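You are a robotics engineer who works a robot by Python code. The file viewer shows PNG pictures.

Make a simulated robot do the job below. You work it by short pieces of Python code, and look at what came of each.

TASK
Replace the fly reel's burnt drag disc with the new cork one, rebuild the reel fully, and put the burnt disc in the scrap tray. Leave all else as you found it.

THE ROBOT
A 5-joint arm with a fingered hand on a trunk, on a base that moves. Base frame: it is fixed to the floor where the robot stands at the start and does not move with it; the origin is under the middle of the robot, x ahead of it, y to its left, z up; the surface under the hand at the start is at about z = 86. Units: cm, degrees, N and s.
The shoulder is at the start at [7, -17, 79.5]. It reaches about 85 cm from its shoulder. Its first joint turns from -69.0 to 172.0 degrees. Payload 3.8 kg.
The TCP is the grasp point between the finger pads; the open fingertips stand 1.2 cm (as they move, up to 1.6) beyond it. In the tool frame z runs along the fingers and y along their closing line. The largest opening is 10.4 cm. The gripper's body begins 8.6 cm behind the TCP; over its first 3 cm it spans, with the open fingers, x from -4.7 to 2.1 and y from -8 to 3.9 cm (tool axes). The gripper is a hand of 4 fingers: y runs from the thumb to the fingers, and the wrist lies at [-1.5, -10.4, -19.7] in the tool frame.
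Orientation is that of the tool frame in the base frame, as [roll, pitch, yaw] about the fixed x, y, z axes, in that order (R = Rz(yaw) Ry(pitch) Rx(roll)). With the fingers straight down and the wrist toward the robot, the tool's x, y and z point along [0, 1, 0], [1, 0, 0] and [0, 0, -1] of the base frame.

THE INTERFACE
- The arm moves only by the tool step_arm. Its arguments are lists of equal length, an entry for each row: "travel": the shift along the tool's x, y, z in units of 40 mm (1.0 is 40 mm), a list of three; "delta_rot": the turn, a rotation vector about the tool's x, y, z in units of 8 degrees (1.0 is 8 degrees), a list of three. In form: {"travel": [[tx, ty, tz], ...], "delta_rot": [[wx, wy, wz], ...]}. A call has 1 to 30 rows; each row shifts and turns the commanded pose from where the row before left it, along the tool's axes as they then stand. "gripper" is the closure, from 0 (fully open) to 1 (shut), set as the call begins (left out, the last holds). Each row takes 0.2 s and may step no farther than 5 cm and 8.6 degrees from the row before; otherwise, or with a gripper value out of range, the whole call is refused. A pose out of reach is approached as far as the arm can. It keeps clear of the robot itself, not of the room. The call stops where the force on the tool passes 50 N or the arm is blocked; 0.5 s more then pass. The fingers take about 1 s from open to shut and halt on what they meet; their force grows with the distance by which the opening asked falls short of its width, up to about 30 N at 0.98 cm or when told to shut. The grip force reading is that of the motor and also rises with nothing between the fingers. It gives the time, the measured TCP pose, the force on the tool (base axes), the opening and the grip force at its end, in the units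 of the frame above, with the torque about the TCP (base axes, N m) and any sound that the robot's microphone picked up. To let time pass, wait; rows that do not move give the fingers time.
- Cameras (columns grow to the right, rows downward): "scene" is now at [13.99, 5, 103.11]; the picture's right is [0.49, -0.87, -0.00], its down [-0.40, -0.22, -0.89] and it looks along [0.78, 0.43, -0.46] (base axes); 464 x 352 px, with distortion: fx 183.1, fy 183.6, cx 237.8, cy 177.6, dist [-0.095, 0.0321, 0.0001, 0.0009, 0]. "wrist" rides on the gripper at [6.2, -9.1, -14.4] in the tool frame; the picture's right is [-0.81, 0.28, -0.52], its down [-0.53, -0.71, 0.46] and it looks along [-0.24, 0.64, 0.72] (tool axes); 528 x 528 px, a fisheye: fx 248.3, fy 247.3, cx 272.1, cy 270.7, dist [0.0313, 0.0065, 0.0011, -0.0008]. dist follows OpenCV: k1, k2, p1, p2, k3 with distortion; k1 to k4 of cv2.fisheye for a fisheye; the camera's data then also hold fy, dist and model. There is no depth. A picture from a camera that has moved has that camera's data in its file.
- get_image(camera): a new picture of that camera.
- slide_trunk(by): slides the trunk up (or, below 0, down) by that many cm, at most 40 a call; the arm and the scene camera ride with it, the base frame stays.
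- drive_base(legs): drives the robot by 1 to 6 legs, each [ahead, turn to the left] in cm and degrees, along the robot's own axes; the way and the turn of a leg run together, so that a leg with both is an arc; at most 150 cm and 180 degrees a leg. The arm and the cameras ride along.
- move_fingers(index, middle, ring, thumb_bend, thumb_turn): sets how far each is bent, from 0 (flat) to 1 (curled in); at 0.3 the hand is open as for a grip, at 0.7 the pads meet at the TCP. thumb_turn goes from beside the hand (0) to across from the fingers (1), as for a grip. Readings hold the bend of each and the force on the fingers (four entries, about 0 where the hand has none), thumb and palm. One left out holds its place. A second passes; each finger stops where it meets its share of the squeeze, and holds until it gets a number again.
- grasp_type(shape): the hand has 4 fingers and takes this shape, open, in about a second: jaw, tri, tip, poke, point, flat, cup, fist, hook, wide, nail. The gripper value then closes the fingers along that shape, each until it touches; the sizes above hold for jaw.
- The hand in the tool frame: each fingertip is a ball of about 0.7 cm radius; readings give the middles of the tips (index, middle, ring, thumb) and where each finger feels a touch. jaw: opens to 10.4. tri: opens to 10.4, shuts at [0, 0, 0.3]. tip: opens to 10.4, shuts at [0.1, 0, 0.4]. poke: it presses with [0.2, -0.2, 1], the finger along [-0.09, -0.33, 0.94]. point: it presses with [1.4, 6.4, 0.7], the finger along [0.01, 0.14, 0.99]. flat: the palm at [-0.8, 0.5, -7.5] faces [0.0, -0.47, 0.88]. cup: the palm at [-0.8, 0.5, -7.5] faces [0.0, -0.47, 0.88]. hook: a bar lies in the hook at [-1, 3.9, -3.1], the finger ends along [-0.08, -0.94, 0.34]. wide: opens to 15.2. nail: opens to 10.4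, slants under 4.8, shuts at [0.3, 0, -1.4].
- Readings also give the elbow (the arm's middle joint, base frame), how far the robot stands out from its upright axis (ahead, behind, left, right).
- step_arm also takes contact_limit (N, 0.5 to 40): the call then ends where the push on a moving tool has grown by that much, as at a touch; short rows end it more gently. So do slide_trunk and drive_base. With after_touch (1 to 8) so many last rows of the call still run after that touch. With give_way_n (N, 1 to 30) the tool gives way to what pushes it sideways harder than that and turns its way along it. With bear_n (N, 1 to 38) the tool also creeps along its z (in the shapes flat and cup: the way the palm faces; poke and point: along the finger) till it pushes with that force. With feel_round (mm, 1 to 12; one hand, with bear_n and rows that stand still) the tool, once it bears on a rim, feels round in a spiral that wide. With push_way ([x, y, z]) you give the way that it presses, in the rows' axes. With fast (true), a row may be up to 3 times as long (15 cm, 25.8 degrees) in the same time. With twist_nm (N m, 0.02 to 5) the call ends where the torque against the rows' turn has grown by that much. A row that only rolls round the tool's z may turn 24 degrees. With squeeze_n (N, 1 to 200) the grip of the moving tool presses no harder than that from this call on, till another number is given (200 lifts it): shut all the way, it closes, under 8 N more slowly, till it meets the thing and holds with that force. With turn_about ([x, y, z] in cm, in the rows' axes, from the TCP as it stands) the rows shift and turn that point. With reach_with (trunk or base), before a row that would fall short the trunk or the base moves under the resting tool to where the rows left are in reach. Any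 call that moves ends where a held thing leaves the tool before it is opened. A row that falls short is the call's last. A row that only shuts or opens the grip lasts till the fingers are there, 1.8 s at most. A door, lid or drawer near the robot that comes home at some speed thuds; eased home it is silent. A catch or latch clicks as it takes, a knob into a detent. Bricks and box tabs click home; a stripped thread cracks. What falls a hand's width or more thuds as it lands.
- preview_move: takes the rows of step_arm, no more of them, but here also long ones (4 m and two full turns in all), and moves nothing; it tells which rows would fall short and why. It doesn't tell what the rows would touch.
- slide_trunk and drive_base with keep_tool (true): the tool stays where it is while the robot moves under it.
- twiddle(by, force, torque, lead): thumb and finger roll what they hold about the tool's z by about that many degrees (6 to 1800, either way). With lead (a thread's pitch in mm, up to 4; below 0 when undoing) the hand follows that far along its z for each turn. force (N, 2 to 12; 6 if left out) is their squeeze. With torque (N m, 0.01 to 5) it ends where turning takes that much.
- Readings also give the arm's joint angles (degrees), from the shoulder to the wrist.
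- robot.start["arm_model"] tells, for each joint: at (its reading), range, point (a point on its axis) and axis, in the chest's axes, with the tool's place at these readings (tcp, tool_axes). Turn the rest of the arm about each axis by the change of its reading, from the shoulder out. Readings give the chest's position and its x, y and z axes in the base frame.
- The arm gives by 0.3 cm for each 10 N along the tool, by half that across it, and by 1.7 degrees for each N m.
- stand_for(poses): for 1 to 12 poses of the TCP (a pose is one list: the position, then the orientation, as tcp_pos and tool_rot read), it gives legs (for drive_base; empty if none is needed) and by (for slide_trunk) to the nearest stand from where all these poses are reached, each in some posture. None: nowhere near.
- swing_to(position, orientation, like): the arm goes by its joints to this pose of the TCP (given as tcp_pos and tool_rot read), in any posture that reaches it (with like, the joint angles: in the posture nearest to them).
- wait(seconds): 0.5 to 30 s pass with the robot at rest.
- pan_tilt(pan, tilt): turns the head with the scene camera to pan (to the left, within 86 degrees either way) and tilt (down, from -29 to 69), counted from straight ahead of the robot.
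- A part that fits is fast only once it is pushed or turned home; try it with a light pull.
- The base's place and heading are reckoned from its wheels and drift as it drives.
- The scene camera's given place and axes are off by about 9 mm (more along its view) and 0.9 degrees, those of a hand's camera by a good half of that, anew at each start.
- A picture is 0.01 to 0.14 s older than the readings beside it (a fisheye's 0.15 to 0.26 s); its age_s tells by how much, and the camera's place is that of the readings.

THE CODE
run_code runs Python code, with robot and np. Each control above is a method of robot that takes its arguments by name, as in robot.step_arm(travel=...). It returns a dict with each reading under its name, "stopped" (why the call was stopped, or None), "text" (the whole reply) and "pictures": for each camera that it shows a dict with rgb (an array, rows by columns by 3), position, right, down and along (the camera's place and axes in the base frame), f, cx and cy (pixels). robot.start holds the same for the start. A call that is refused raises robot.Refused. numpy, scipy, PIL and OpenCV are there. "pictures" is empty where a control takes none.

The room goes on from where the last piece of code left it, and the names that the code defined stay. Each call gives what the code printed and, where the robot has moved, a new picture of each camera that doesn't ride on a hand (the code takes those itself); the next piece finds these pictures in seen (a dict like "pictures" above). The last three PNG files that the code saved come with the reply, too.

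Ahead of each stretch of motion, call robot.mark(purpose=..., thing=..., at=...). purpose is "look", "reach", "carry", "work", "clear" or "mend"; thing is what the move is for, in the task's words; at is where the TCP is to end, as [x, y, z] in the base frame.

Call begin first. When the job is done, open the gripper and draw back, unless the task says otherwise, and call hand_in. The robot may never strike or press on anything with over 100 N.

Request:
begin()

```text
The code runs in /workdir/runs/start0.
time: 0.0
tcp_pos: [59.76, 3.53, 101.76]
tool_rot: [179.9, 0.0, 90.0]
contact_force: [1.1, 0.1, 0.9]
torque: [0.02, 0.0, 0.03]
opening: 10.37
gripper_force: 0.1
shape: jaw
bend: [0.3, 0.3, 0.3, 0.3, 0.97]
finger forces: [0.0, 0.0, 0.1, 0.1, 0.0, 0.0]
fingertips: [[0.58, 5.81, 0.32], [-1.13, 5.94, 0.42], [-2.86, 5.83, -0.02], [0.03, -5.91, 0.21]]
joint angles: [127.0, -17.7, 0.0, 16.4, 0.0, -106.4, 17.7]
elbow: [31.01, -6.51, 101.41]
trunk travel left (down, up): [-24.7, 69.3]
robot x, y, heading: [0.15, 0.15, -0.1]
stands out: [67.3, 27.2, 30.9, 30.9]
chest position: [-0.03, 0.02, 79.47]
chest axes: [[1.0, 0.0, 0.0], [0.0, 1.0, 0.0001], [0.0, -0.0001, 1.0]]
head pan, tilt: [29.1, 27.2]
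at 0 s; pictures: scene
```

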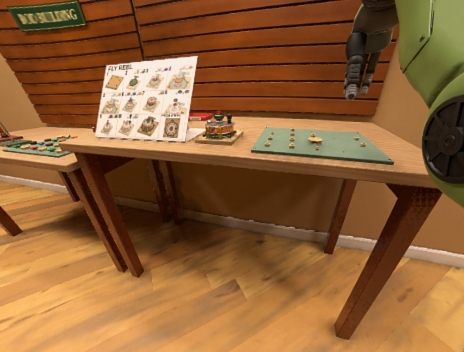

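```python
import numpy as np, cv2, os
from PIL import Image
print(os.getcwd())
s=robot.start
for k,v in s.items():
    if k not in('pictures','text'): print(k,v)
def info(p):
    print({k:(v if k!='rgb' else v.shape) for k,v in p.items()})
def save(p,name,sc=2,crop=None):
    im=p['rgb'] if isinstance(p,dict) else p
    if crop is not None:
        x0,y0,x1,y1=crop; im=im[y0:y1,x0:x1]
    im=cv2.resize(im,None,fx=sc,fy=sc,interpolation=cv2.INTER_CUBIC)
    Image.fromarray(im).save(name)
a=robot.get_image(camera='scene'); print(a.keys())
b=robot.get_image(camera='wrist')
ps=a['pictures']['scene']; pw=b['pictures']['wrist']
info(ps); info(pw)
save(ps,'s.png',4,(80,40,410,190)); save(pw,'w.png',2)
```

```text
/workdir/runs/start0
stopped None
time 0.0
tcp_pos [59.76, 3.53, 101.76]
tool_rot [179.9, 0.0, 90.0]
contact_force [1.1, 0.1, 0.9]
torque [0.02, 0.0, 0.03]
opening 10.37
gripper_force 0.1
shape jaw
bend [0.3, 0.3, 0.3, 0.3, 0.97]
finger forces [0.0, 0.0, 0.1, 0.1, 0.0, 0.0]
fingertips [[0.58, 5.81, 0.32], [-1.13, 5.94, 0.42], [-2.86, 5.83, -0.02], [0.03, -5.91, 0.21]]
joint angles [127.0, -17.7, 0.0, 16.4, 0.0, -106.4, 17.7]
elbow [31.01, -6.51, 101.41]
trunk travel left (down, up) [-24.7, 69.3]
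robot x, y, heading [0.15, 0.15, -0.1]
stands out [67.3, 27.2, 30.9, 30.9]
chest position [-0.03, 0.02, 79.47]
chest axes [[1.0, 0.0, 0.0], [0.0, 1.0, 0.0001], [0.0, -0.0001, 1.0]]
head pan, tilt [29.1, 27.2]
arm_model {'at': [126.99, -17.72, 0.0, 16.38, 0.0, -106.37, 17.72], 'range': [[-66.0, 170.0], [-23.0, 147.0], [0.0, 0.0], [2.0, 144.0], [0.0, 0.0], [-115.0, 115.0], [-172.0, 172.0]], 'point': [[7.0, -10.04, 0.01], [7.0, -16.95, 0.01], [14.75, -13.85, 5.84], [31.05, -6.62, 21.83], [38.48, -3.71, 27.07], [49.28, 1.91, 42.01], [52.59, 1.91, 37.62]], 'axis': [[0.0, -1.0, 0.0001], [0.6016, 0.0, -0.7988], [0.0, 0.0, 0.0], [0.2431, -0.9525, 0.1832], [0.0, 0.0, 0.0], [0.2431, -0.9525, 0.1832], [0.6018, 0.0, -0.7987]], 'slides': [False, False, False, False, False, False, False], 'tcp': [59.72, 3.41, 22.29], 'tool_axes': [[0.0, 1.0, 0.0], [1.0, 0.0, 0.0], [0.0, 0.0, -1.0]]}
dict_keys(['stopped', 'text', 'taken', 'pictures'])
{'position': array([ 13.99,   5.  , 103.11]), 'right': array([ 4.866e-01, -8.736e-01, -1.000e-04]), 'down': array([-0.3995, -0.2225, -0.8893]), 'along': array([ 0.7769,  0.4328, -0.4573]), 'f': 183.1, 'cx': 237.8, 'cy': 177.6, 'fy': 183.6, 'dist': array([-0.095 ,  0.0321,  0.0001,  0.0009,  0.    ]), 'model': 'radial', 'age_s': 0.091, 'rgb': (352, 464, 3)}
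{'position': array([ 50.41,   9.79, 116.15]), 'right': array([ 0.2751, -0.8112,  0.5159]), 'down': array([-0.7138, -0.5319, -0.4557]), 'along': array([ 0.6441, -0.2428, -0.7254]), 'f': 248.3, 'cx': 272.1, 'cy': 270.7, 'fy': 247.3, 'dist': array([ 0.0313,  0.0065,  0.0011, -0.0008]), 'model': 'fisheye', 'age_s': 0.231, 'rgb': (528, 528, 3)}
at 0 s; pictures: s.png, w.png
```

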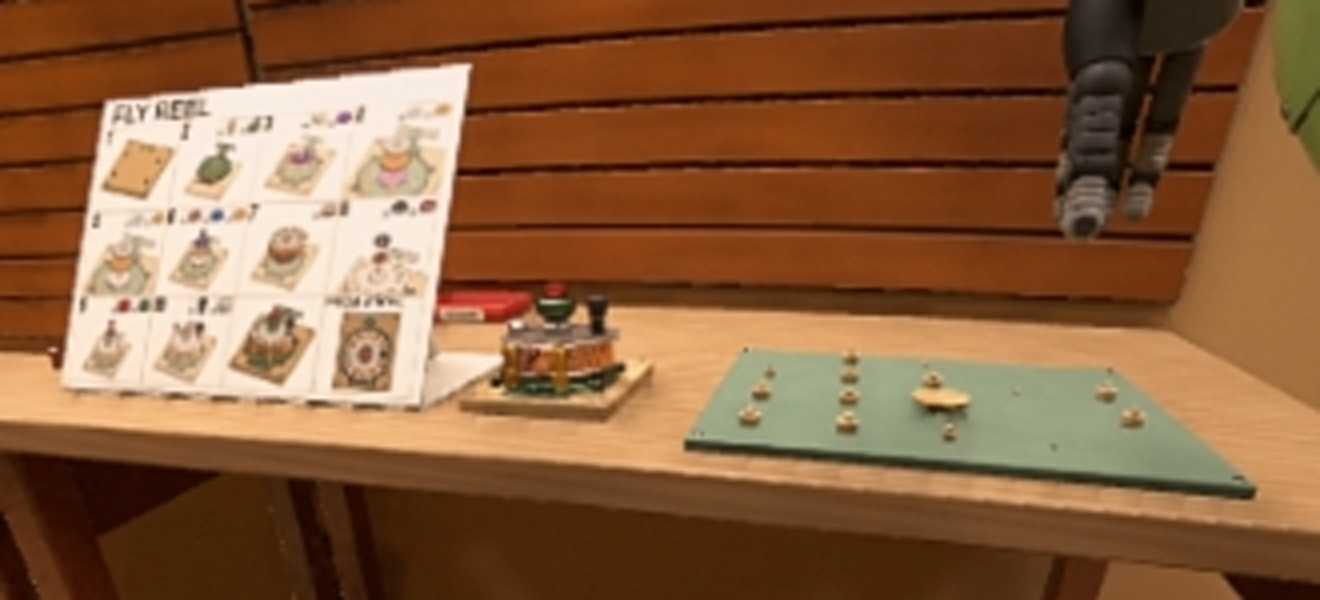

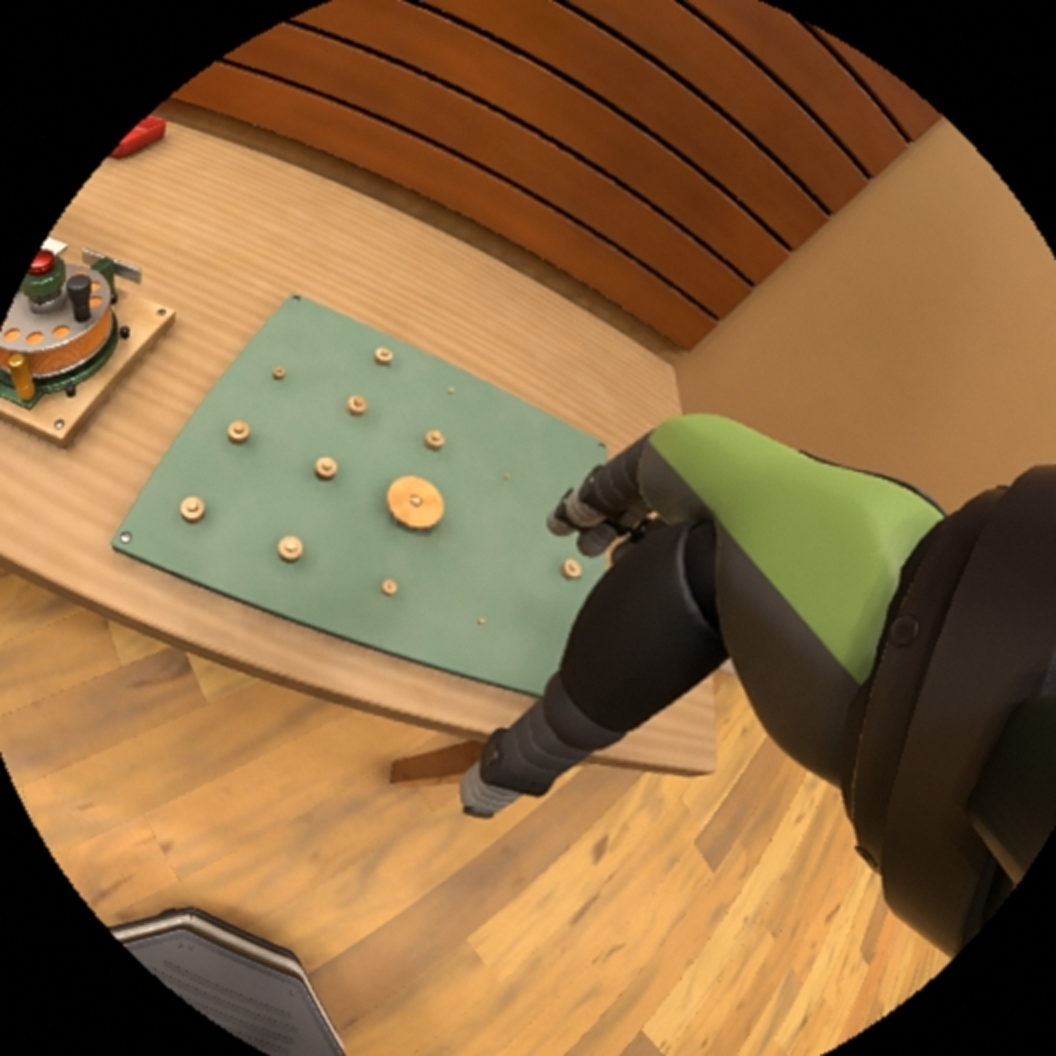

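```python
from scipy.spatial.transform import Rotation as Rot
def ray(p,u,v):
    K=np.array([[p['f'],0,p['cx']],[0,p['fy'],p['cy']],[0,0,1.]])
    pt=np.array([[[u,v]]],float)
    if p['model']=='fisheye':
        x,y=(u-p['cx'])/p['f'],(v-p['cy'])/p['fy']
        td=np.hypot(x,y); k=p['dist']; t=td
        for i in range(20):
            f=t*(1+k[0]*t**2+k[1]*t**4+k[2]*t**6+k[3]*t**8)-td
            df=1+3*k[0]*t**2+5*k[1]*t**4+7*k[2]*t**6+9*k[3]*t**8
            t-=f/df
        c=np.array([x/max(td,1e-9)*np.sin(t),y/max(td,1e-9)*np.sin(t),np.cos(t)])
    else:
        n=cv2.undistortPointsIter(pt,K,np.array(p['dist']),None,None,(3,50,1e-9))[0,0]
        c=np.array([n[0],n[1],1.]); c/=np.linalg.norm(c)
    return c[0]*np.array(p['right'])+c[1]*np.array(p['down'])+c[2]*np.array(p['along'])
def proj(p,P):
    P=np.asarray(P,float); d=P-np.array(p['position'])
    x=d@np.array(p['right']); y=d@np.array(p['down']); z=d@np.array(p['along'])
    k=p['dist']
    if p['model']=='fisheye':
        r=np.hypot(x,y); t=np.arctan2(r,z)
        td=t*(1+k[0]*t**2+k[1]*t**4+k[2]*t**6+k[3]*t**8)
        u=p['f']*td*x/np.maximum(r,1e-9)+p['cx']; v=p['fy']*td*y/np.maximum(r,1e-9)+p['cy']
    else:
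        a=x/z;b=y/z;r2=a*a+b*b;rad=1+k[0]*r2+k[1]*r2**2+k[4]*r2**3
        u=p['f']*(a*rad+2*k[2]*a*b+k[3]*(r2+2*a*a))+p['cx']
        v=p['fy']*(b*rad+k[2]*(r2+2*b*b)+2*k[3]*a*b)+p['cy']
    return np.stack([u,v],-1)
def hit(p,u,v,z):
    d=ray(p,u,v); o=np.array(p['position']); return o+d*(z-o[2])/d[2]
def tri(obs):
    A=np.zeros((3,3));b=np.zeros(3)
    for p,u,v in obs:
        d=ray(p,u,v);M=np.eye(3)-np.outer(d,d);A+=M;b+=M@np.array(p['position'])
    X=np.linalg.solve(A,b)
    return X,[np.round(proj(p,X)-[u,v],1) for p,u,v in obs]
np.set_printoptions(precision=2,suppress=True,linewidth=160)
ps0,pw0=ps,pw
def S(u,v): return (80+(u+.5)/4-.5,40+(v+.5)/4-.5)
def W(u,v): return ((u+.5)/2-.5,(v+.5)/2-.5)
for n,a,b in [('cork',(941,398),(415,501)),('matFL',(688,438),(113,543)),('matBL',(745,349),(293,294)),('matBR',(1110,368),(603,443)),('red',(555,288),(42,260)),('crank',(597,299),(79,281)),('baseFR',(607,408),(63,438)),('baseBR',(654,362),(175,312))]:
    print(n,*tri([(ps,*S(*a)),(pw,*W(*b))]))
for n,a in [('sheetBL',(62,386)),('sheetBR',(420,405)),('tray',(480,322)),('trayR',(530,312)),('edge',(600,462)),('edge2',(100,422))]:
    print(n,hit(ps,*S(*a),86))
def shot(cam):
    return robot.get_image(camera=cam)['pictures'][cam]
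def avg(cam,n=6):
    L=[shot(cam) for i in range(n)]
    p=dict(L[-1]); p['rgb']=np.mean([l['rgb'] for l in L],0).round().astype(np.uint8)
    print('noise',np.std([l['rgb'].astype(float) for l in L],0).mean())
    return p
p=avg('scene')
save(p,'s.png',10,(90,50,210,148)); save(pw,'w.png',7,(0,105,110,235))
```

```text
cork [71.31 10.53 88.82] [array([0.4, 0. ]), array([-0.8, -0.4])]
matFL [57.7  24.87 87.14] [array([0.5, 0.3]), array([-1.1, -0.6])]
matBL [83.9  30.83 87.83] [array([0.6, 0.3]), array([-1.1, -0.9])]
matBR [89.44 -1.27 89.05] [array([-0.2,  0.1]), array([0.3, 0.1])]
red [66.1  41.06 94.87] [array([0.9, 0.8]), array([-2. , -1.9])]
crank [66.91 37.6  94.21] [array([0.6, 0.5]), array([-1.3, -1.3])]
baseFR [60.93 33.23 87.22] [array([0.5, 0.3]), array([-1.1, -0.8])]
baseBR [74.74 36.29 87.65] [array([0.6, 0.4]), array([-1.3, -1.1])]
sheetBL [46.92 89.32 86.  ]
sheetBR [58.11 50.36 86.  ]
tray [92.26 72.27 86.  ]
trayR [102.03  71.09  86.  ]
edge [53.5  29.53 86.  ]
edge2 [42.07 71.93 86.  ]
noise 0.6573275935671223
at 0 s; pictures: s.png, w.png
```

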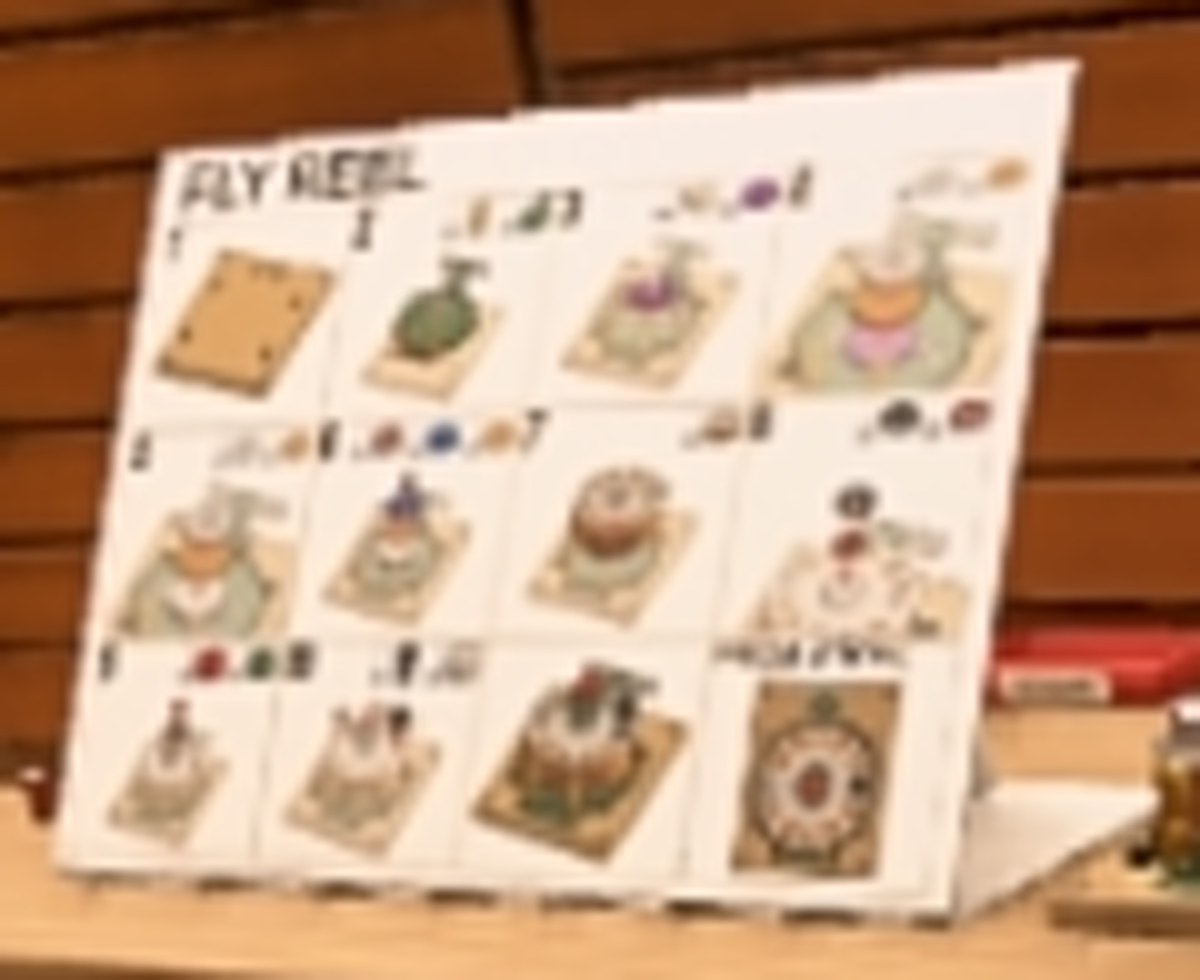

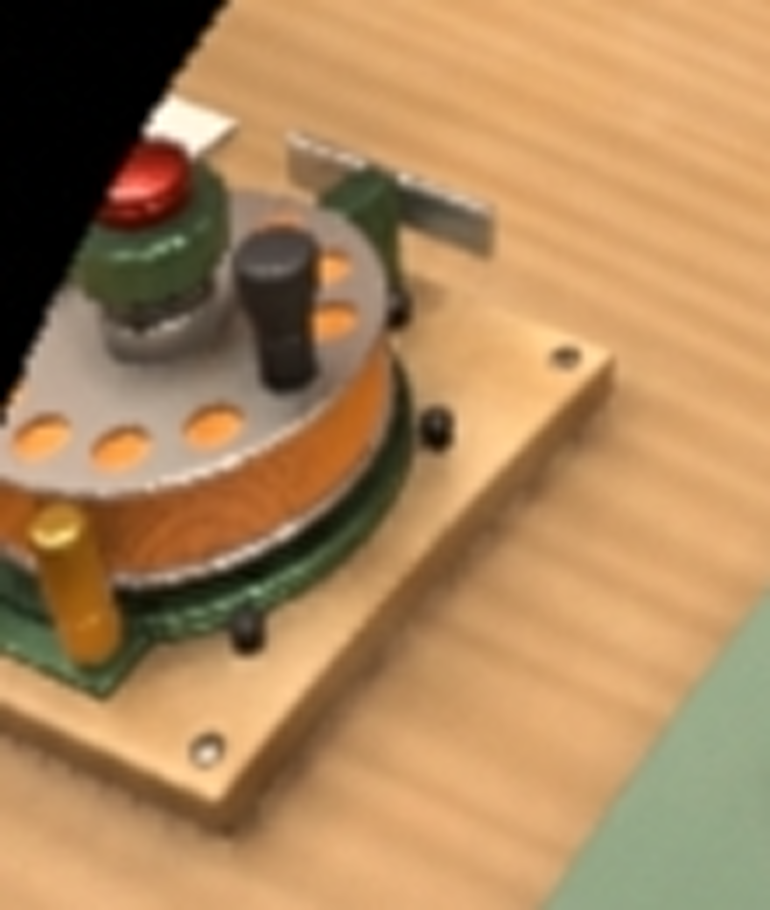

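```python
from scipy.optimize import least_squares
am=robot.start['arm_model']
Q0=np.array(am['at']); PT=np.array(am['point']); AX=np.array(am['axis']); RG=np.array(am['range'])
J=[0,1,3,5,6]
T0p=np.array(am['tcp']); T0R=np.array(am['tool_axes']).T
def fk(q5,full=False):
    R=np.eye(3);t=np.zeros(3);pts=[]
    for j,qq in zip(J,q5):
        pts.append(R@PT[j]+t)
        a=AX[j]/np.linalg.norm(AX[j]);Rj=Rot.from_rotvec(a*np.radians(qq-Q0[j])).as_matrix()
        t=R@(PT[j]-Rj@PT[j])+t;R=R@Rj
    if full: return R@T0p+t,R@T0R,pts
    return R@T0p+t,R@T0R
def Rdown(yaw): return Rot.from_euler('xyz',[180,0,yaw],degrees=True).as_matrix()
def ik_down(p,q0=None):
    q0=Q0[J] if q0 is None else q0
    def f(q):
        P,R=fk(q); return np.r_[P-p,30*(R[:,2]-[0,0,-1])]
    r=least_squares(f,q0,bounds=(RG[J,0],RG[J,1]))
    P,R,pts=fk(r.x,True)
    return r.x,np.linalg.norm(r.fun),np.degrees(np.arctan2(R[1,0],R[0,0])),pts
for z in (20,5,-10,-25):
    print('tcp z rel chest',z)
    for x in (35,45,55,65):
        row=''
        for y in (-45,-30,-17,0,15,25):
            q,e,yaw,pts=ik_down(np.array([x,y,z]),np.array([60,0,70,-60,0.]))
            row+=f'| {y:3d}: e{e:4.1f} yaw{yaw:4.0f} elz{pts[2][2]-z:3.0f} q2{q[1]:4.0f} q6{q[3]:5.0f}'
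        print(x,row)
```

```text
tcp z rel chest 20
35 | -45: e 9.9 yaw 110 elz  4 q2  38 q6 -115| -30: e16.5 yaw 103 elz  8 q2  21 q6 -115| -17: e19.2 yaw  95 elz 10 q2   2 q6 -115|   0: e16.5 yaw  82 elz  8 q2 -23 q6 -115|  15: e17.9 yaw  76 elz  8 q2 -23 q6 -115|  25: e24.4 yaw  73 elz  8 q2 -23 q6 -115
45 | -45: e 2.8 yaw 112 elz  4 q2  34 q6 -115| -30: e 9.5 yaw 103 elz  7 q2  18 q6 -115| -17: e12.0 yaw  94 elz  8 q2   2 q6 -115|   0: e 9.5 yaw  79 elz  7 q2 -20 q6 -115|  15: e11.7 yaw  75 elz  6 q2 -23 q6 -115|  25: e19.5 yaw  82 elz  3 q2 -23 q6 -115
55 | -45: e 0.0 yaw  84 elz -2 q2  29 q6 -114| -30: e 4.7 yaw  92 elz  1 q2  15 q6 -115| -17: e 6.4 yaw  92 elz  3 q2   2 q6 -115|   0: e 4.5 yaw  91 elz  1 q2 -16 q6 -115|  15: e 6.6 yaw  93 elz -2 q2 -23 q6 -115|  25: e16.1 yaw  90 elz -2 q2 -23 q6 -110
65 | -45: e 4.5 yaw  82 elz -1 q2  25 q6  -95| -30: e 0.8 yaw  88 elz  1 q2  13 q6  -99| -17: e 0.0 yaw  90 elz -2 q2   1 q6 -108|   0: e 1.0 yaw  91 elz  1 q2 -14 q6  -98|  15: e 6.0 yaw  95 elz -2 q2 -23 q6  -96|  25: e14.8 yaw  95 elz -3 q2 -23 q6  -93
tcp z rel chest 5
35 | -45: e15.1 yaw 116 elz 13 q2  47 q6 -115| -30: e25.4 yaw  60 elz-27 q2  33 q6 -115| -17: e26.1 yaw  88 elz-30 q2   2 q6 -115|   0: e25.2 yaw 111 elz-27 q2 -23 q6 -115|  15: e25.5 yaw  72 elz 18 q2 -23 q6 -115|  25: e30.3 yaw  67 elz 18 q2 -23 q6 -115
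45 | -45: e13.2 yaw  52 elz -3 q2  38 q6 -115| -30: e19.3 yaw  64 elz-18 q2  23 q6 -115| -17: e20.3 yaw  88 elz-23 q2   2 q6 -115|   0: e17.9 yaw 118 elz-15 q2 -23 q6 -115|  15: e18.3 yaw 105 elz  3 q2 -23 q6 -115|  25: e23.6 yaw  98 elz  4 q2 -23 q6 -115
55 | -45: e 4.9 yaw  57 elz -4 q2  32 q6 -115| -30: e10.6 yaw  73 elz -5 q2  17 q6 -115| -17: e12.2 yaw  90 elz -8 q2   1 q6 -115|   0: e 9.4 yaw 112 elz -6 q2 -19 q6 -115|  15: e 9.9 yaw 109 elz -1 q2 -23 q6 -115|  25: e17.9 yaw 101 elz  2 q2 -23 q6 -111
65 | -45: e 0.0 yaw  65 elz -0 q2  27 q6 -104| -30: e 1.0 yaw  75 elz -4 q2  14 q6 -115| -17: e 2.4 yaw  89 elz -4 q2   1 q6 -115|   0: e 0.0 yaw 106 elz -4 q2 -15 q6 -115|  15: e 4.8 yaw 106 elz  3 q2 -23 q6  -98|  25: e14.0 yaw 101 elz  4 q2 -23 q6  -90
tcp z rel chest -10
35 | -45: e17.3 yaw  31 elz-10 q2  52 q6 -115| -30: e16.9 yaw  57 elz-17 q2  31 q6 -115| -17: e17.4 yaw  88 elz-21 q2   2 q6 -115|   0: e16.8 yaw 113 elz-19 q2 -23 q6 -115|  15: e24.4 yaw 113 elz-16 q2 -23 q6 -115|  25: e31.3 yaw 115 elz-11 q2 -23 q6 -115
45 | -45: e10.8 yaw  31 elz -7 q2  41 q6 -115| -30: e12.3 yaw  61 elz-16 q2  25 q6 -115| -17: e12.3 yaw  87 elz-19 q2   2 q6 -115|   0: e11.6 yaw 118 elz-14 q2 -23 q6 -115|  15: e17.6 yaw 119 elz -8 q2 -23 q6 -115|  25: e24.6 yaw 115 elz -3 q2 -23 q6 -115
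55 | -45: e 3.2 yaw  37 elz -4 q2  35 q6 -115| -30: e 6.5 yaw  63 elz -9 q2  19 q6 -115| -17: e 7.0 yaw  88 elz-11 q2   2 q6 -115|   0: e 5.3 yaw 120 elz -8 q2 -20 q6 -115|  15: e10.9 yaw 121 elz -2 q2 -23 q6 -115|  25: e19.2 yaw 113 elz  3 q2 -23 q6 -105
65 | -45: e 0.0 yaw  49 elz  1 q2  28 q6 -102| -30: e 0.0 yaw  67 elz -3 q2  15 q6 -112| -17: e 0.0 yaw  87 elz -4 q2   2 q6 -114|   0: e 0.0 yaw 114 elz -2 q2 -16 q6 -109|  15: e 5.8 yaw 118 elz  4 q2 -23 q6  -95|  25: e14.2 yaw 109 elz 10 q2 -23 q6  -81
tcp z rel chest -25
35 | -45: e 9.1 yaw  21 elz  2 q2  49 q6 -115| -30: e 6.5 yaw  48 elz -4 q2  31 q6 -115| -17: e 7.4 yaw  87 elz -8 q2   3 q6 -115|   0: e 7.3 yaw 119 elz -6 q2 -23 q6 -115|  15: e19.5 yaw 119 elz -5 q2 -23 q6 -115|  25: e28.0 yaw 120 elz -3 q2 -23 q6 -115
45 | -45: e 4.4 yaw  19 elz  2 q2  40 q6 -115| -30: e 3.1 yaw  54 elz -4 q2  24 q6 -115| -17: e 2.2 yaw  86 elz -7 q2   3 q6 -115|   0: e 3.0 yaw 126 elz -3 q2 -23 q6 -115|  15: e15.1 yaw 127 elz -0 q2 -23 q6 -115|  25: e23.6 yaw 123 elz  2 q2 -23 q6 -106
55 | -45: e 0.0 yaw  26 elz  4 q2  34 q6 -109| -30: e 0.0 yaw  57 elz -1 q2  19 q6 -111| -17: e 0.0 yaw  86 elz -3 q2   2 q6 -111|   0: e 0.0 yaw 125 elz -0 q2 -20 q6 -109|  15: e10.4 yaw 127 elz  4 q2 -23 q6  -99|  25: e18.5 yaw 121 elz  9 q2 -23 q6  -87
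65 | -45: e 0.0 yaw  43 elz  8 q2  28 q6  -90| -30: e 0.0 yaw  65 elz  3 q2  15 q6  -96| -17: e 0.0 yaw  87 elz  2 q2   2 q6  -97|   0: e 0.0 yaw 116 elz  4 q2 -16 q6  -94|  15: e 5.1 yaw 125 elz 10 q2 -23 q6  -81|  25: e13.2 yaw 116 elz 17 q2 -23 q6  -64
at 0 s; pictures: none, as the robot has not moved
```

```python
def ik_best(p):
    best=None
    for q0 in ([60,0,70,-60,0.],[10,10,90,-60,0.],[90,0,20,-90,0.]):
        r=ik_down(np.array(p,float),np.array(q0))
        if best is None or r[1]<best[1]: best=r
        if r[1]<1e-3: break
    return best
for z in (-15,-25,-32,-40,-48,-56):
    print('tcp z rel chest',z)
    for x in (25,32,39,46,53,60,67,74):
        row=''
        for y in (-60,-50,-40,-30,-20,-10,0,8):
            q,e,yaw,pts=ik_best([x,y,z])
            row+= f'| {y:3d}: {yaw:4.0f} e{q[2]:3.0f} w{q[3]:4.0f}' if e<0.01 else '|                    '
        print(x,row)
```

```text
|                    |                    |                    |                    |                    |                    
53 | -60:   11 e 72 w-107|                    |                    |                    |                    |                    |                    |                    
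60 | -60:   29 e 54 w -91| -50:   33 e 77 w-105| -40:   45 e 92 w-113|                    |                    |                    |   0:  120 e 96 w-114|                    
67 |                    | -50:   46 e 54 w -89| -40:   54 e 72 w -99| -30:   67 e 82 w-104| -20:   83 e 86 w-106| -10:   99 e 84 w-105|   0:  114 e 77 w-101|   8:  123 e 67 w -96
74 |                    |                    | -40:   64 e 41 w -80| -30:   72 e 56 w -88| -20:   84 e 61 w -91| -10:   97 e 59 w -90|   0:  108 e 50 w -85|   8:  114 e 34 w -76
tcp z rel chest -25
25 |                    |                    |                    |                    |                    |                    |                    |                    
32 |                    |                    |                    |                    |                    |                    |                    |                    
39 |                    |                    |                    |                    |                    |                    |                    |                    
46 |                    |                    |                    |                    |                    |                    |                    |                    
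53 | -60:    5 e 69 w -99| -50:   13 e 90 w-111| -40:   32 e106 w-114| -30:   55 e117 w-114| -20:   79 e121 w-113| -10:  103 e120 w-113|   0:  127 e112 w-112|                    
60 | -60:   24 e 52 w -82| -50:   29 e 75 w -96| -40:   43 e 91 w-102| -30:   61 e101 w-104| -20:   81 e105 w-105| -10:  101 e103 w-104|   0:  120 e 96 w-102|                    
67 |                    | -50:   43 e 53 w -80| -40:   52 e 71 w -89| -30:   66 e 82 w -93| -20:   82 e 86 w -94| -10:   99 e 84 w -93|   0:  115 e 77 w -90|   8:  125 e 66 w -86
74 |                    |                    | -40:   61 e 40 w -71| -30:   71 e 55 w -79| -20:   84 e 61 w -81| -10:   97 e 59 w -80|   0:  109 e 49 w -75|   8:  116 e 32 w -66
tcp z rel chest -32
25 |                    |                    |                    |                    |                    |                    |                    |                    
32 |                    |                    |                    |                    |                    |                    |                    |                    
39 |                    |                    |                    |                    |                    | -10:  106 e144 w-109|                    |                    
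46 | -60:  -23 e 70 w-109|                    | -40:   21 e115 w-115| -30:   51 e127 w-109| -20:   78 e132 w-106| -10:  104 e131 w-105|                    |                    
53 | -60:    5 e 64 w -91| -50:   14 e 87 w-101| -40:   34 e103 w-103| -30:   57 e113 w-102| -20:   80 e118 w-100| -10:  102 e116 w-100|   0:  125 e109 w-100|                    
60 | -60:   24 e 46 w -73| -50:   30 e 72 w -87| -40:   44 e 88 w -92| -30:   62 e 97 w -93| -20:   81 e101 w -93| -10:  101 e100 w -93|   0:  119 e 93 w -91|                    
67 |                    | -50:   43 e 48 w -70| -40:   52 e 67 w -80| -30:   67 e 78 w -83| -20:   83 e 82 w -84| -10:   99 e 80 w -84|   0:  114 e 73 w -81|   8:  125 e 62 w -76
74 |                    |                    | -40:   61 e 32 w -60| -30:   71 e 50 w -69| -20:   84 e 56 w -71| -10:   97 e 54 w -70|   0:  109 e 43 w -65|   8:  115 e 17 w -51
tcp z rel chest -40
25 |                    |                    |                    |                    |                    |                    |                    |                    
32 |                    |                    |                    | -30:   53 e141 w -89|                    | -10:  102 e144 w -84|                    |                    
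39 | -60:  -86 e 23 w-109|                    | -40:   16 e119 w-106| -30:   54 e131 w -92| -20:   79 e135 w -88| -10:  103 e134 w -88|                    |                    
46 | -60:  -17 e 65 w -95| -50:   -0 e 90 w-102| -40:   29 e109 w -96| -30:   57 e120 w -90| -20:   80 e123 w -88| -10:  102 e122 w -88|                    |                    
53 | -60:    9 e 57 w -77| -50:   20 e 80 w -87| -40:   39 e 96 w -88| -30:   60 e106 w -86| -20:   81 e110 w -85| -10:  101 e108 w -85|   0:  121 e102 w -85|                    
60 | -60:   29 e 32 w -56| -50:   33 e 63 w -73| -40:   47 e 80 w -78| -30:   64 e 90 w -79| -20:   82 e 94 w -79| -10:  100 e 92 w -79|   0:  117 e 85 w -78|   8:  130 e 75 w -75
67 |                    | -50:   46 e 32 w -54| -40:   55 e 58 w -66| -30:   68 e 69 w -70| -20:   83 e 74 w -71| -10:   98 e 72 w -71|   0:  113 e 64 w -68|   8:  123 e 52 w -63
74 |                    |                    |                    | -30:   72 e 35 w -53| -20:   84 e 43 w -57| -10:   97 e 41 w -56|   0:  108 e 23 w -47|                    
tcp z rel chest -48
25 |                    | -50:   34 e113 w -53| -40:  -23 e118 w-115| -30:   87 e129 w -42| -20:   86 e136 w -55| -10:   95 e135 w -55|                    |                    
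32 |                    |                    | -40:   33 e120 w -78| -30:   66 e127 w -65| -20:   83 e130 w -65| -10:   99 e130 w -65|                    |                    
39 | -60:  -54 e 42 w -98| -50:  -15 e 88 w-100| -40:   35 e111 w -79| -30:   62 e119 w -71| -20:   82 e122 w -69| -10:  100 e121 w -70|                    |                    
46 | -60:   -2 e 58 w -76| -50:   15 e 83 w -81| -40:   41 e 99 w -76| -30:   63 e108 w -72| -20:   82 e111 w -71| -10:  100 e110 w -71|   0:  120 e105 w -72|                    
53 | -60:   19 e 42 w -58| -50:   29 e 70 w -69| -40:   46 e 86 w -70| -30:   64 e 95 w -70| -20:   82 e 98 w -69| -10:   99 e 97 w -69|   0:  117 e 91 w -69|                    
60 |                    | -50:   39 e 48 w -55| -40:   52 e 68 w -62| -30:   67 e 78 w -64| -20:   83 e 82 w -64| -10:   99 e 80 w -64|   0:  114 e 73 w -63|   8:  126 e 63 w -60
67 |                    |                    | -40:   58 e 39 w -48| -30:   70 e 54 w -54| -20:   84 e 60 w -56| -10:   98 e 58 w -55|   0:  111 e 48 w -52|   8:  120 e 30 w -43
74 |                    |                    |                    |                    |                    |                    |                    |                    
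tcp z rel chest -56
25 |                    | -50:   23 e 99 w -57| -40:  -46 e 96 w-111| -30:   80 e114 w -37| -20:   86 e118 w -41| -10:   94 e118 w -41|                    |                    
32 | -60:  -69 e 10 w -78| -50:  -25 e 81 w -93| -40:   55 e103 w -49| -30:   72 e110 w -48| -20:   84 e114 w -49| -10:   97 e113 w -49|                    |                    
39 | -60:   -8 e 54 w -68| -50:   22 e 82 w -64| -40:   50 e 96 w -56| -30:   68 e103 w -53| -20:   83 e106 w -53| -10:   98 e106 w -53|   0:  114 e101 w -54|                    
46 | -60:   15 e 42 w -49| -50:   30 e 70 w -57| -40:   50 e 84 w -56| -30:   67 e 93 w -55| -20:   83 e 96 w -55| -10:   98 e 95 w -55|   0:  114 e 90 w -55|                    
53 |                    | -50:   38 e 51 w -48| -40:   53 e 69 w -52| -30:   68 e 79 w -53| -20:   83 e 83 w -53| -10:   98 e 82 w -53|   0:  113 e 75 w -52|   8:  126 e 65 w -50
60 |                    |                    | -40:   56 e 47 w -43| -30:   70 e 60 w -47| -20:   84 e 64 w -48| -10:   98 e 63 w -47|   0:  111 e 55 w -45|   8:  122 e 40 w -40
67 |                    |                    |                    | -30:   73 e 17 w -27| -20:   84 e 33 w -35| -10:   97 e 29 w -33|                    |                    
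74 |                    |                    |                    |                    |                    |                    |                    |
at 0 s; pictures: none, as the robot has not moved
```

```python
pegs_px=[(192,508),(238,431),(279,373),(290,547),(325,467),(357,404),(383,355),(389,586),(415,501),(434,439),(451,390),(481,621),(506,476),(571,568),(620,555)]
PG=np.array([hit(pw0,*W(*p),88) for p in pegs_px]); print(PG)
for n,a in [('matFL',(113,543)),('matBL',(293,294)),('matBR',(603,443)),('tabFR',(716,765)),('tabedge',(10,555)),('back',(165,105)),('back2',(675,362))]:
    print(n,hit(pw0,*W(*a),87 if 'mat' in n else 86))
print('tray',tri([(ps0,*S(530,297)),(pw0,*W(163,119))]))
print('tray',hit(pw0,*W(120,157),86),hit(pw0,*W(165,135),86))
print('sheetfoot',hit(ps0,*S(502,354),86),hit(pw0,*W(67,244),86))
save(pw0,'w.png',6,(40,120,220,330))
save(ps0,'s.png',12,(180,100,260,155))
```

```text
[[62.22 21.9  88.  ]
 [68.69 23.41 88.  ]
 [75.02 24.77 88.  ]
 [63.76 15.42 88.  ]
 [70.19 16.95 88.  ]
 [76.72 18.42 88.  ]
 [83.17 19.96 88.  ]
 [65.15  8.92 88.  ]
 [71.95 10.44 88.  ]
 [78.09 11.95 88.  ]
 [84.23 13.37 88.  ]
 [66.42  2.52 88.  ]
 [79.1   5.49 88.  ]
 [74.62 -2.45 88.  ]
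 [78.91 -6.49 88.  ]]
matFL [57.76 24.78 87.  ]
matBL [84.82 31.12 87.  ]
matBR [92.36 -2.02 87.  ]
tabFR [ 66.06 -22.88  86.  ]
tabedge [53.25 30.35 86.  ]
back [108.7   79.91  86.  ]
back2 [124.72  -9.84  86.  ]
tray (array([100.18,  69.59,  88.42]), [array([-0.1,  0. ]), array([ 0.1, -0. ])])
tray [91.57 66.9  86.  ] [100.72  69.38  86.  ]
sheetfoot [77.44 56.76 86.  ] [75.73 53.65 86.  ]
at 0 s; pictures: w.png, s.png
```

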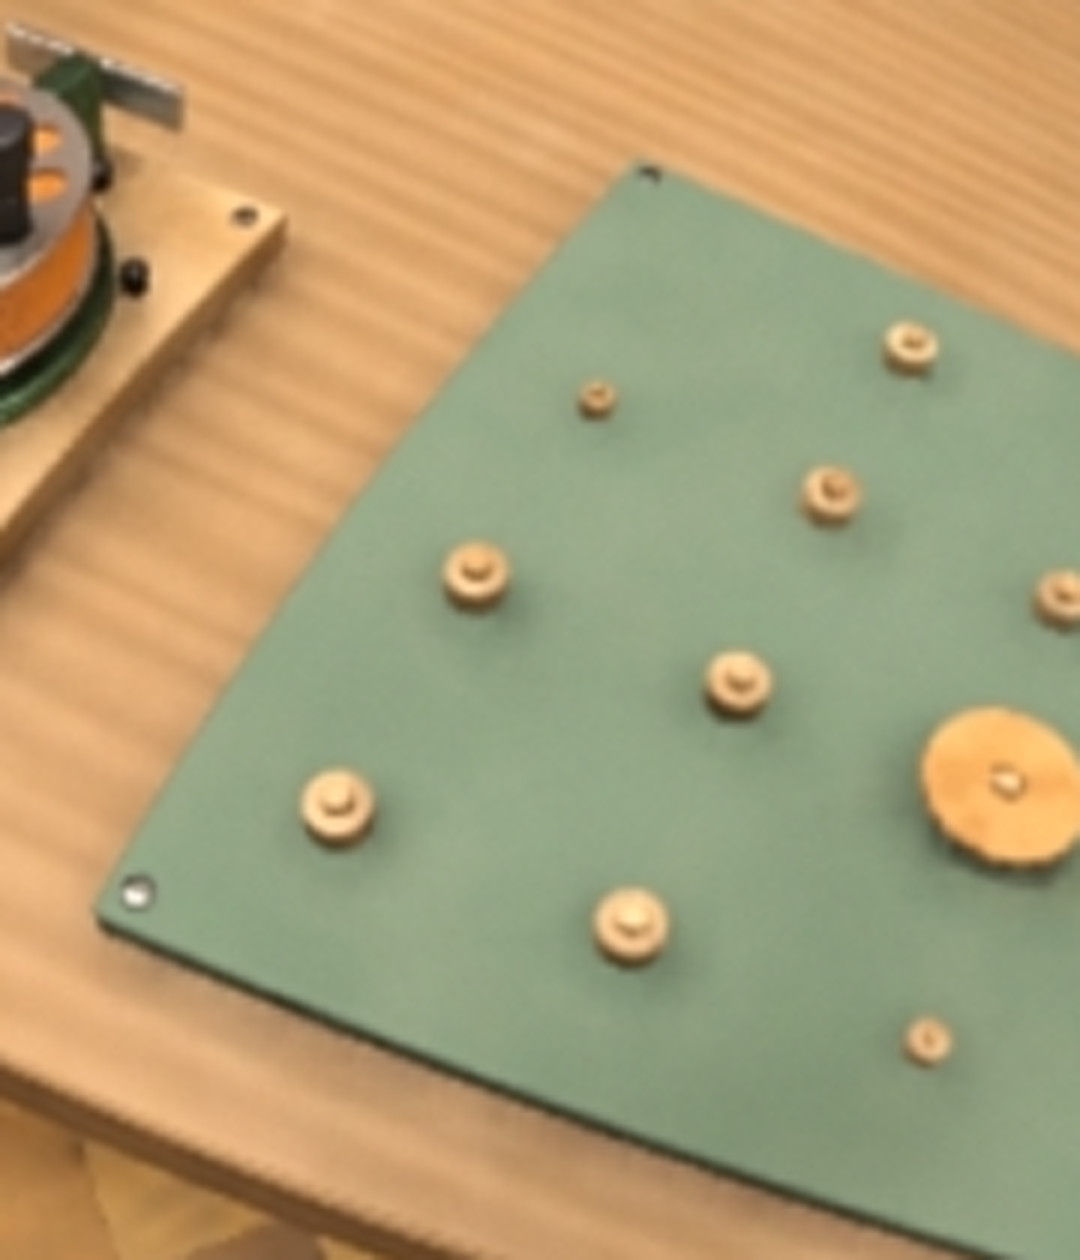

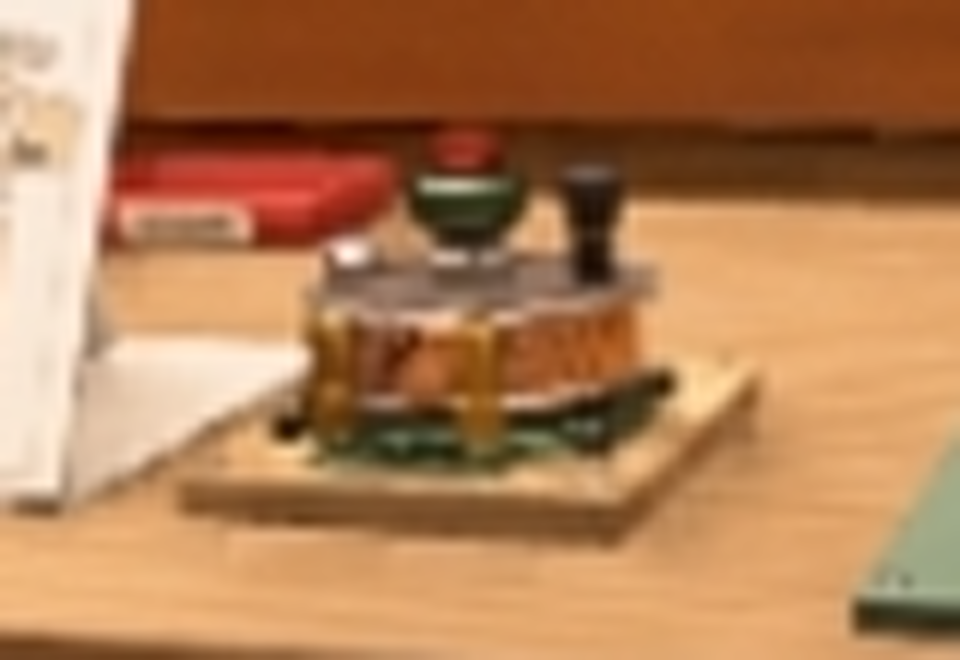

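```python
LOG=[]
def rd(r,show=True):
    global last
    last=r; LOG.append({k:v for k,v in r.items() if k!='pictures'})
    if show:
        keys=['stopped','time','tcp_pos','tool_rot','contact_force','torque','opening','gripper_force','finger forces','fingertips','joint angles','chest position','robot x, y, heading']
        print(r['text'])
    return r
robot.mark(purpose='reach',thing='fly reel (turn toward the working stand, reading the sheet on the way)',at=[35.7,48,101.8])
r=rd(robot.drive_base(legs=[[0,50]]))
pw1=avg('wrist'); ps1=avg('scene')
save(pw1,'w.png',2); save(ps1,'s.png',2)
```

```text
time: 2.6
tcp_pos: [35.97, 47.75, 101.73]
tool_rot: [-179.9, 0.0, 139.9]
contact_force: [-0.1, -0.2, -0.3]
torque: [-0.02, 0.02, -0.01]
opening: 10.37
gripper_force: 0.1
shape: jaw
bend: [0.3, 0.3, 0.3, 0.3, 0.97]
finger forces: [0.1, 0.0, 0.0, 0.0, 0.1, 0.0]
fingertips: [[0.58, 5.81, 0.32], [-1.13, 5.94, 0.42], [-2.86, 5.83, -0.02], [0.03, -5.91, 0.21]]
joint angles: [127.0, -17.7, 0.0, 16.4, 0.0, -106.5, 17.7]
elbow: [24.86, 19.27, 101.27]
trunk travel left (down, up): [-24.7, 69.3]
robot x, y, heading: [0.18, 0.37, 49.6]
stands out: [67.3, 27.2, 30.9, 30.9]
chest position: [0.0, 0.01, 79.47]
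chest axes: [[0.646, 0.7634, -0.0001], [-0.7634, 0.646, 0.0004], [0.0004, -0.0002, 1.0]]
head pan, tilt: [29.1, 27.2]
noise 4.431767189293055
noise 0.6579564528673296
at 3 s; pictures: scene, w.png, s.png
```

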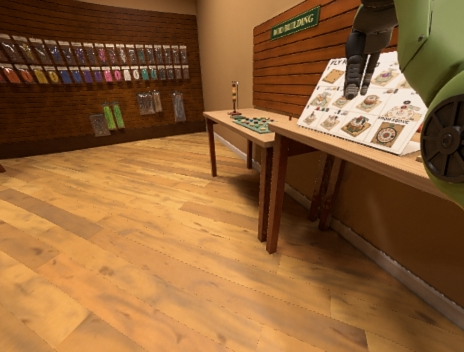

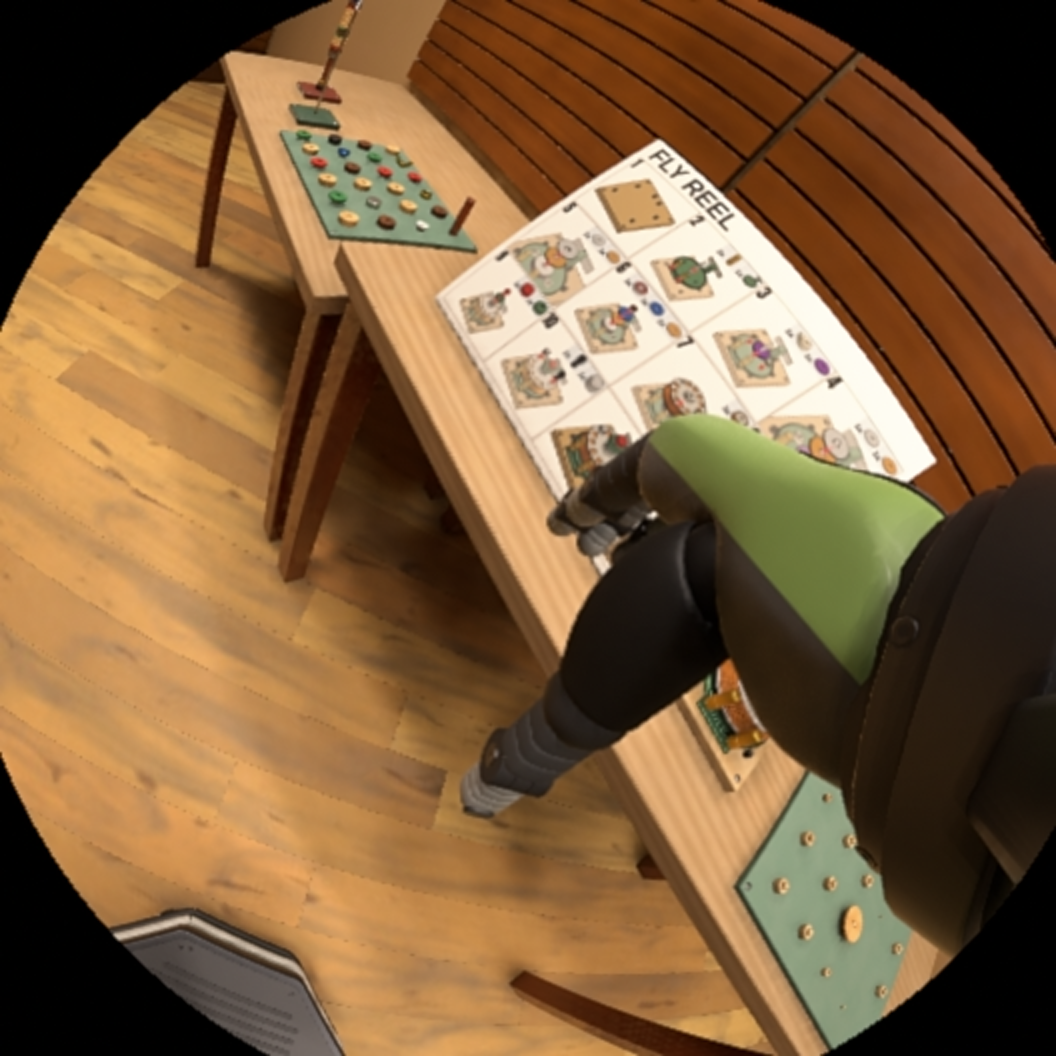

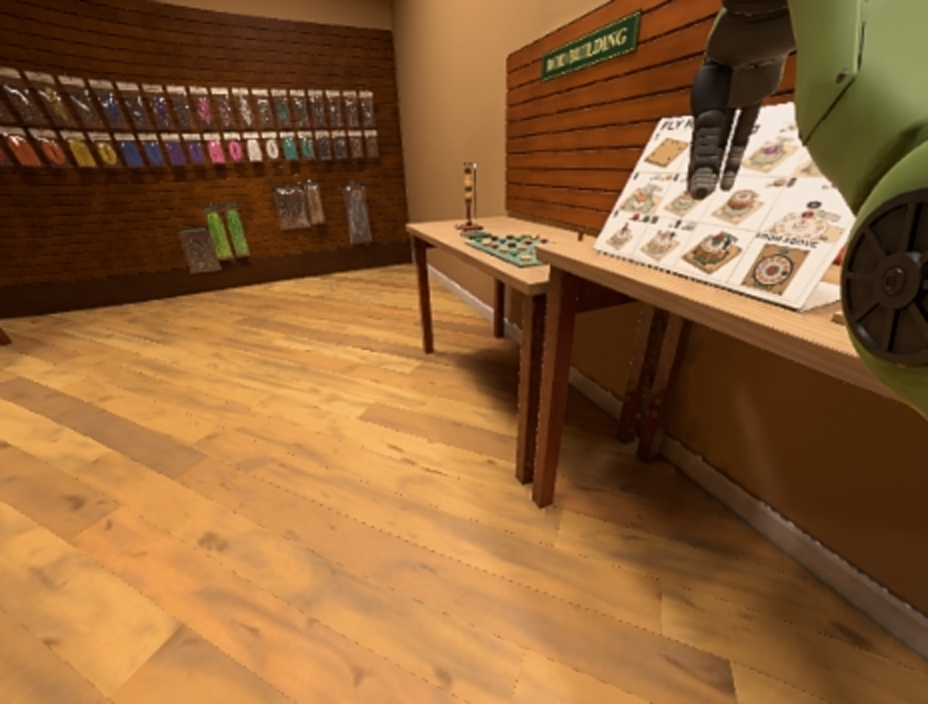

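```python
TL,e1=tri([(ps0,*S(107,100)),(pw1,*W(662,139)),(ps1,*W(662,118))])
TR,e2=tri([(ps0,*S(470,63)),(pw1,*W(935,461))])
BL,e3=tri([(ps0,*S(62,386)),(pw1,*W(436,295)),(ps1,*W(594,248))])
print(TL,e1,TR,e2,BL,e3)
def rect(p,O,A,B,w,h):
    a,b=np.meshgrid(np.linspace(0,1,w),np.linspace(0,1,h))
    P=O+a[...,None]*A+b[...,None]*B
    uv=proj(p,P).astype(np.float32)
    return cv2.remap(p['rgb'],uv[...,0],uv[...,1],cv2.INTER_LANCZOS4)
def sharp(im,s=4,a=0.8):
    g=cv2.GaussianBlur(im,(0,0),s); return cv2.addWeighted(im,1+a,g,-a,0)
pw1=avg('wrist',16)
Image.fromarray(sharp(rect(pw1,TL,TR-TL,BL-TL,1500,1150),6)).save('w.png')
Image.fromarray(sharp(rect(ps1,TL,TR-TL,BL-TL,1200,900),6)).save('s.png')
```

```text
[ 57.73  87.56 112.57] [array([-1.3, -3. ]), array([-2. , -0.7]), array([1. , 2.5])] [ 69.12  51.38 112.35] [array([-0.2,  0.6]), array([ 1.2, -0.2])] [46.47 88.33 87.07] [array([-0.9, -2.1]), array([-0.7, -0.4]), array([0.3, 2. ])]
noise 5.428637221947237
at 3 s; pictures: w.png, s.png
```

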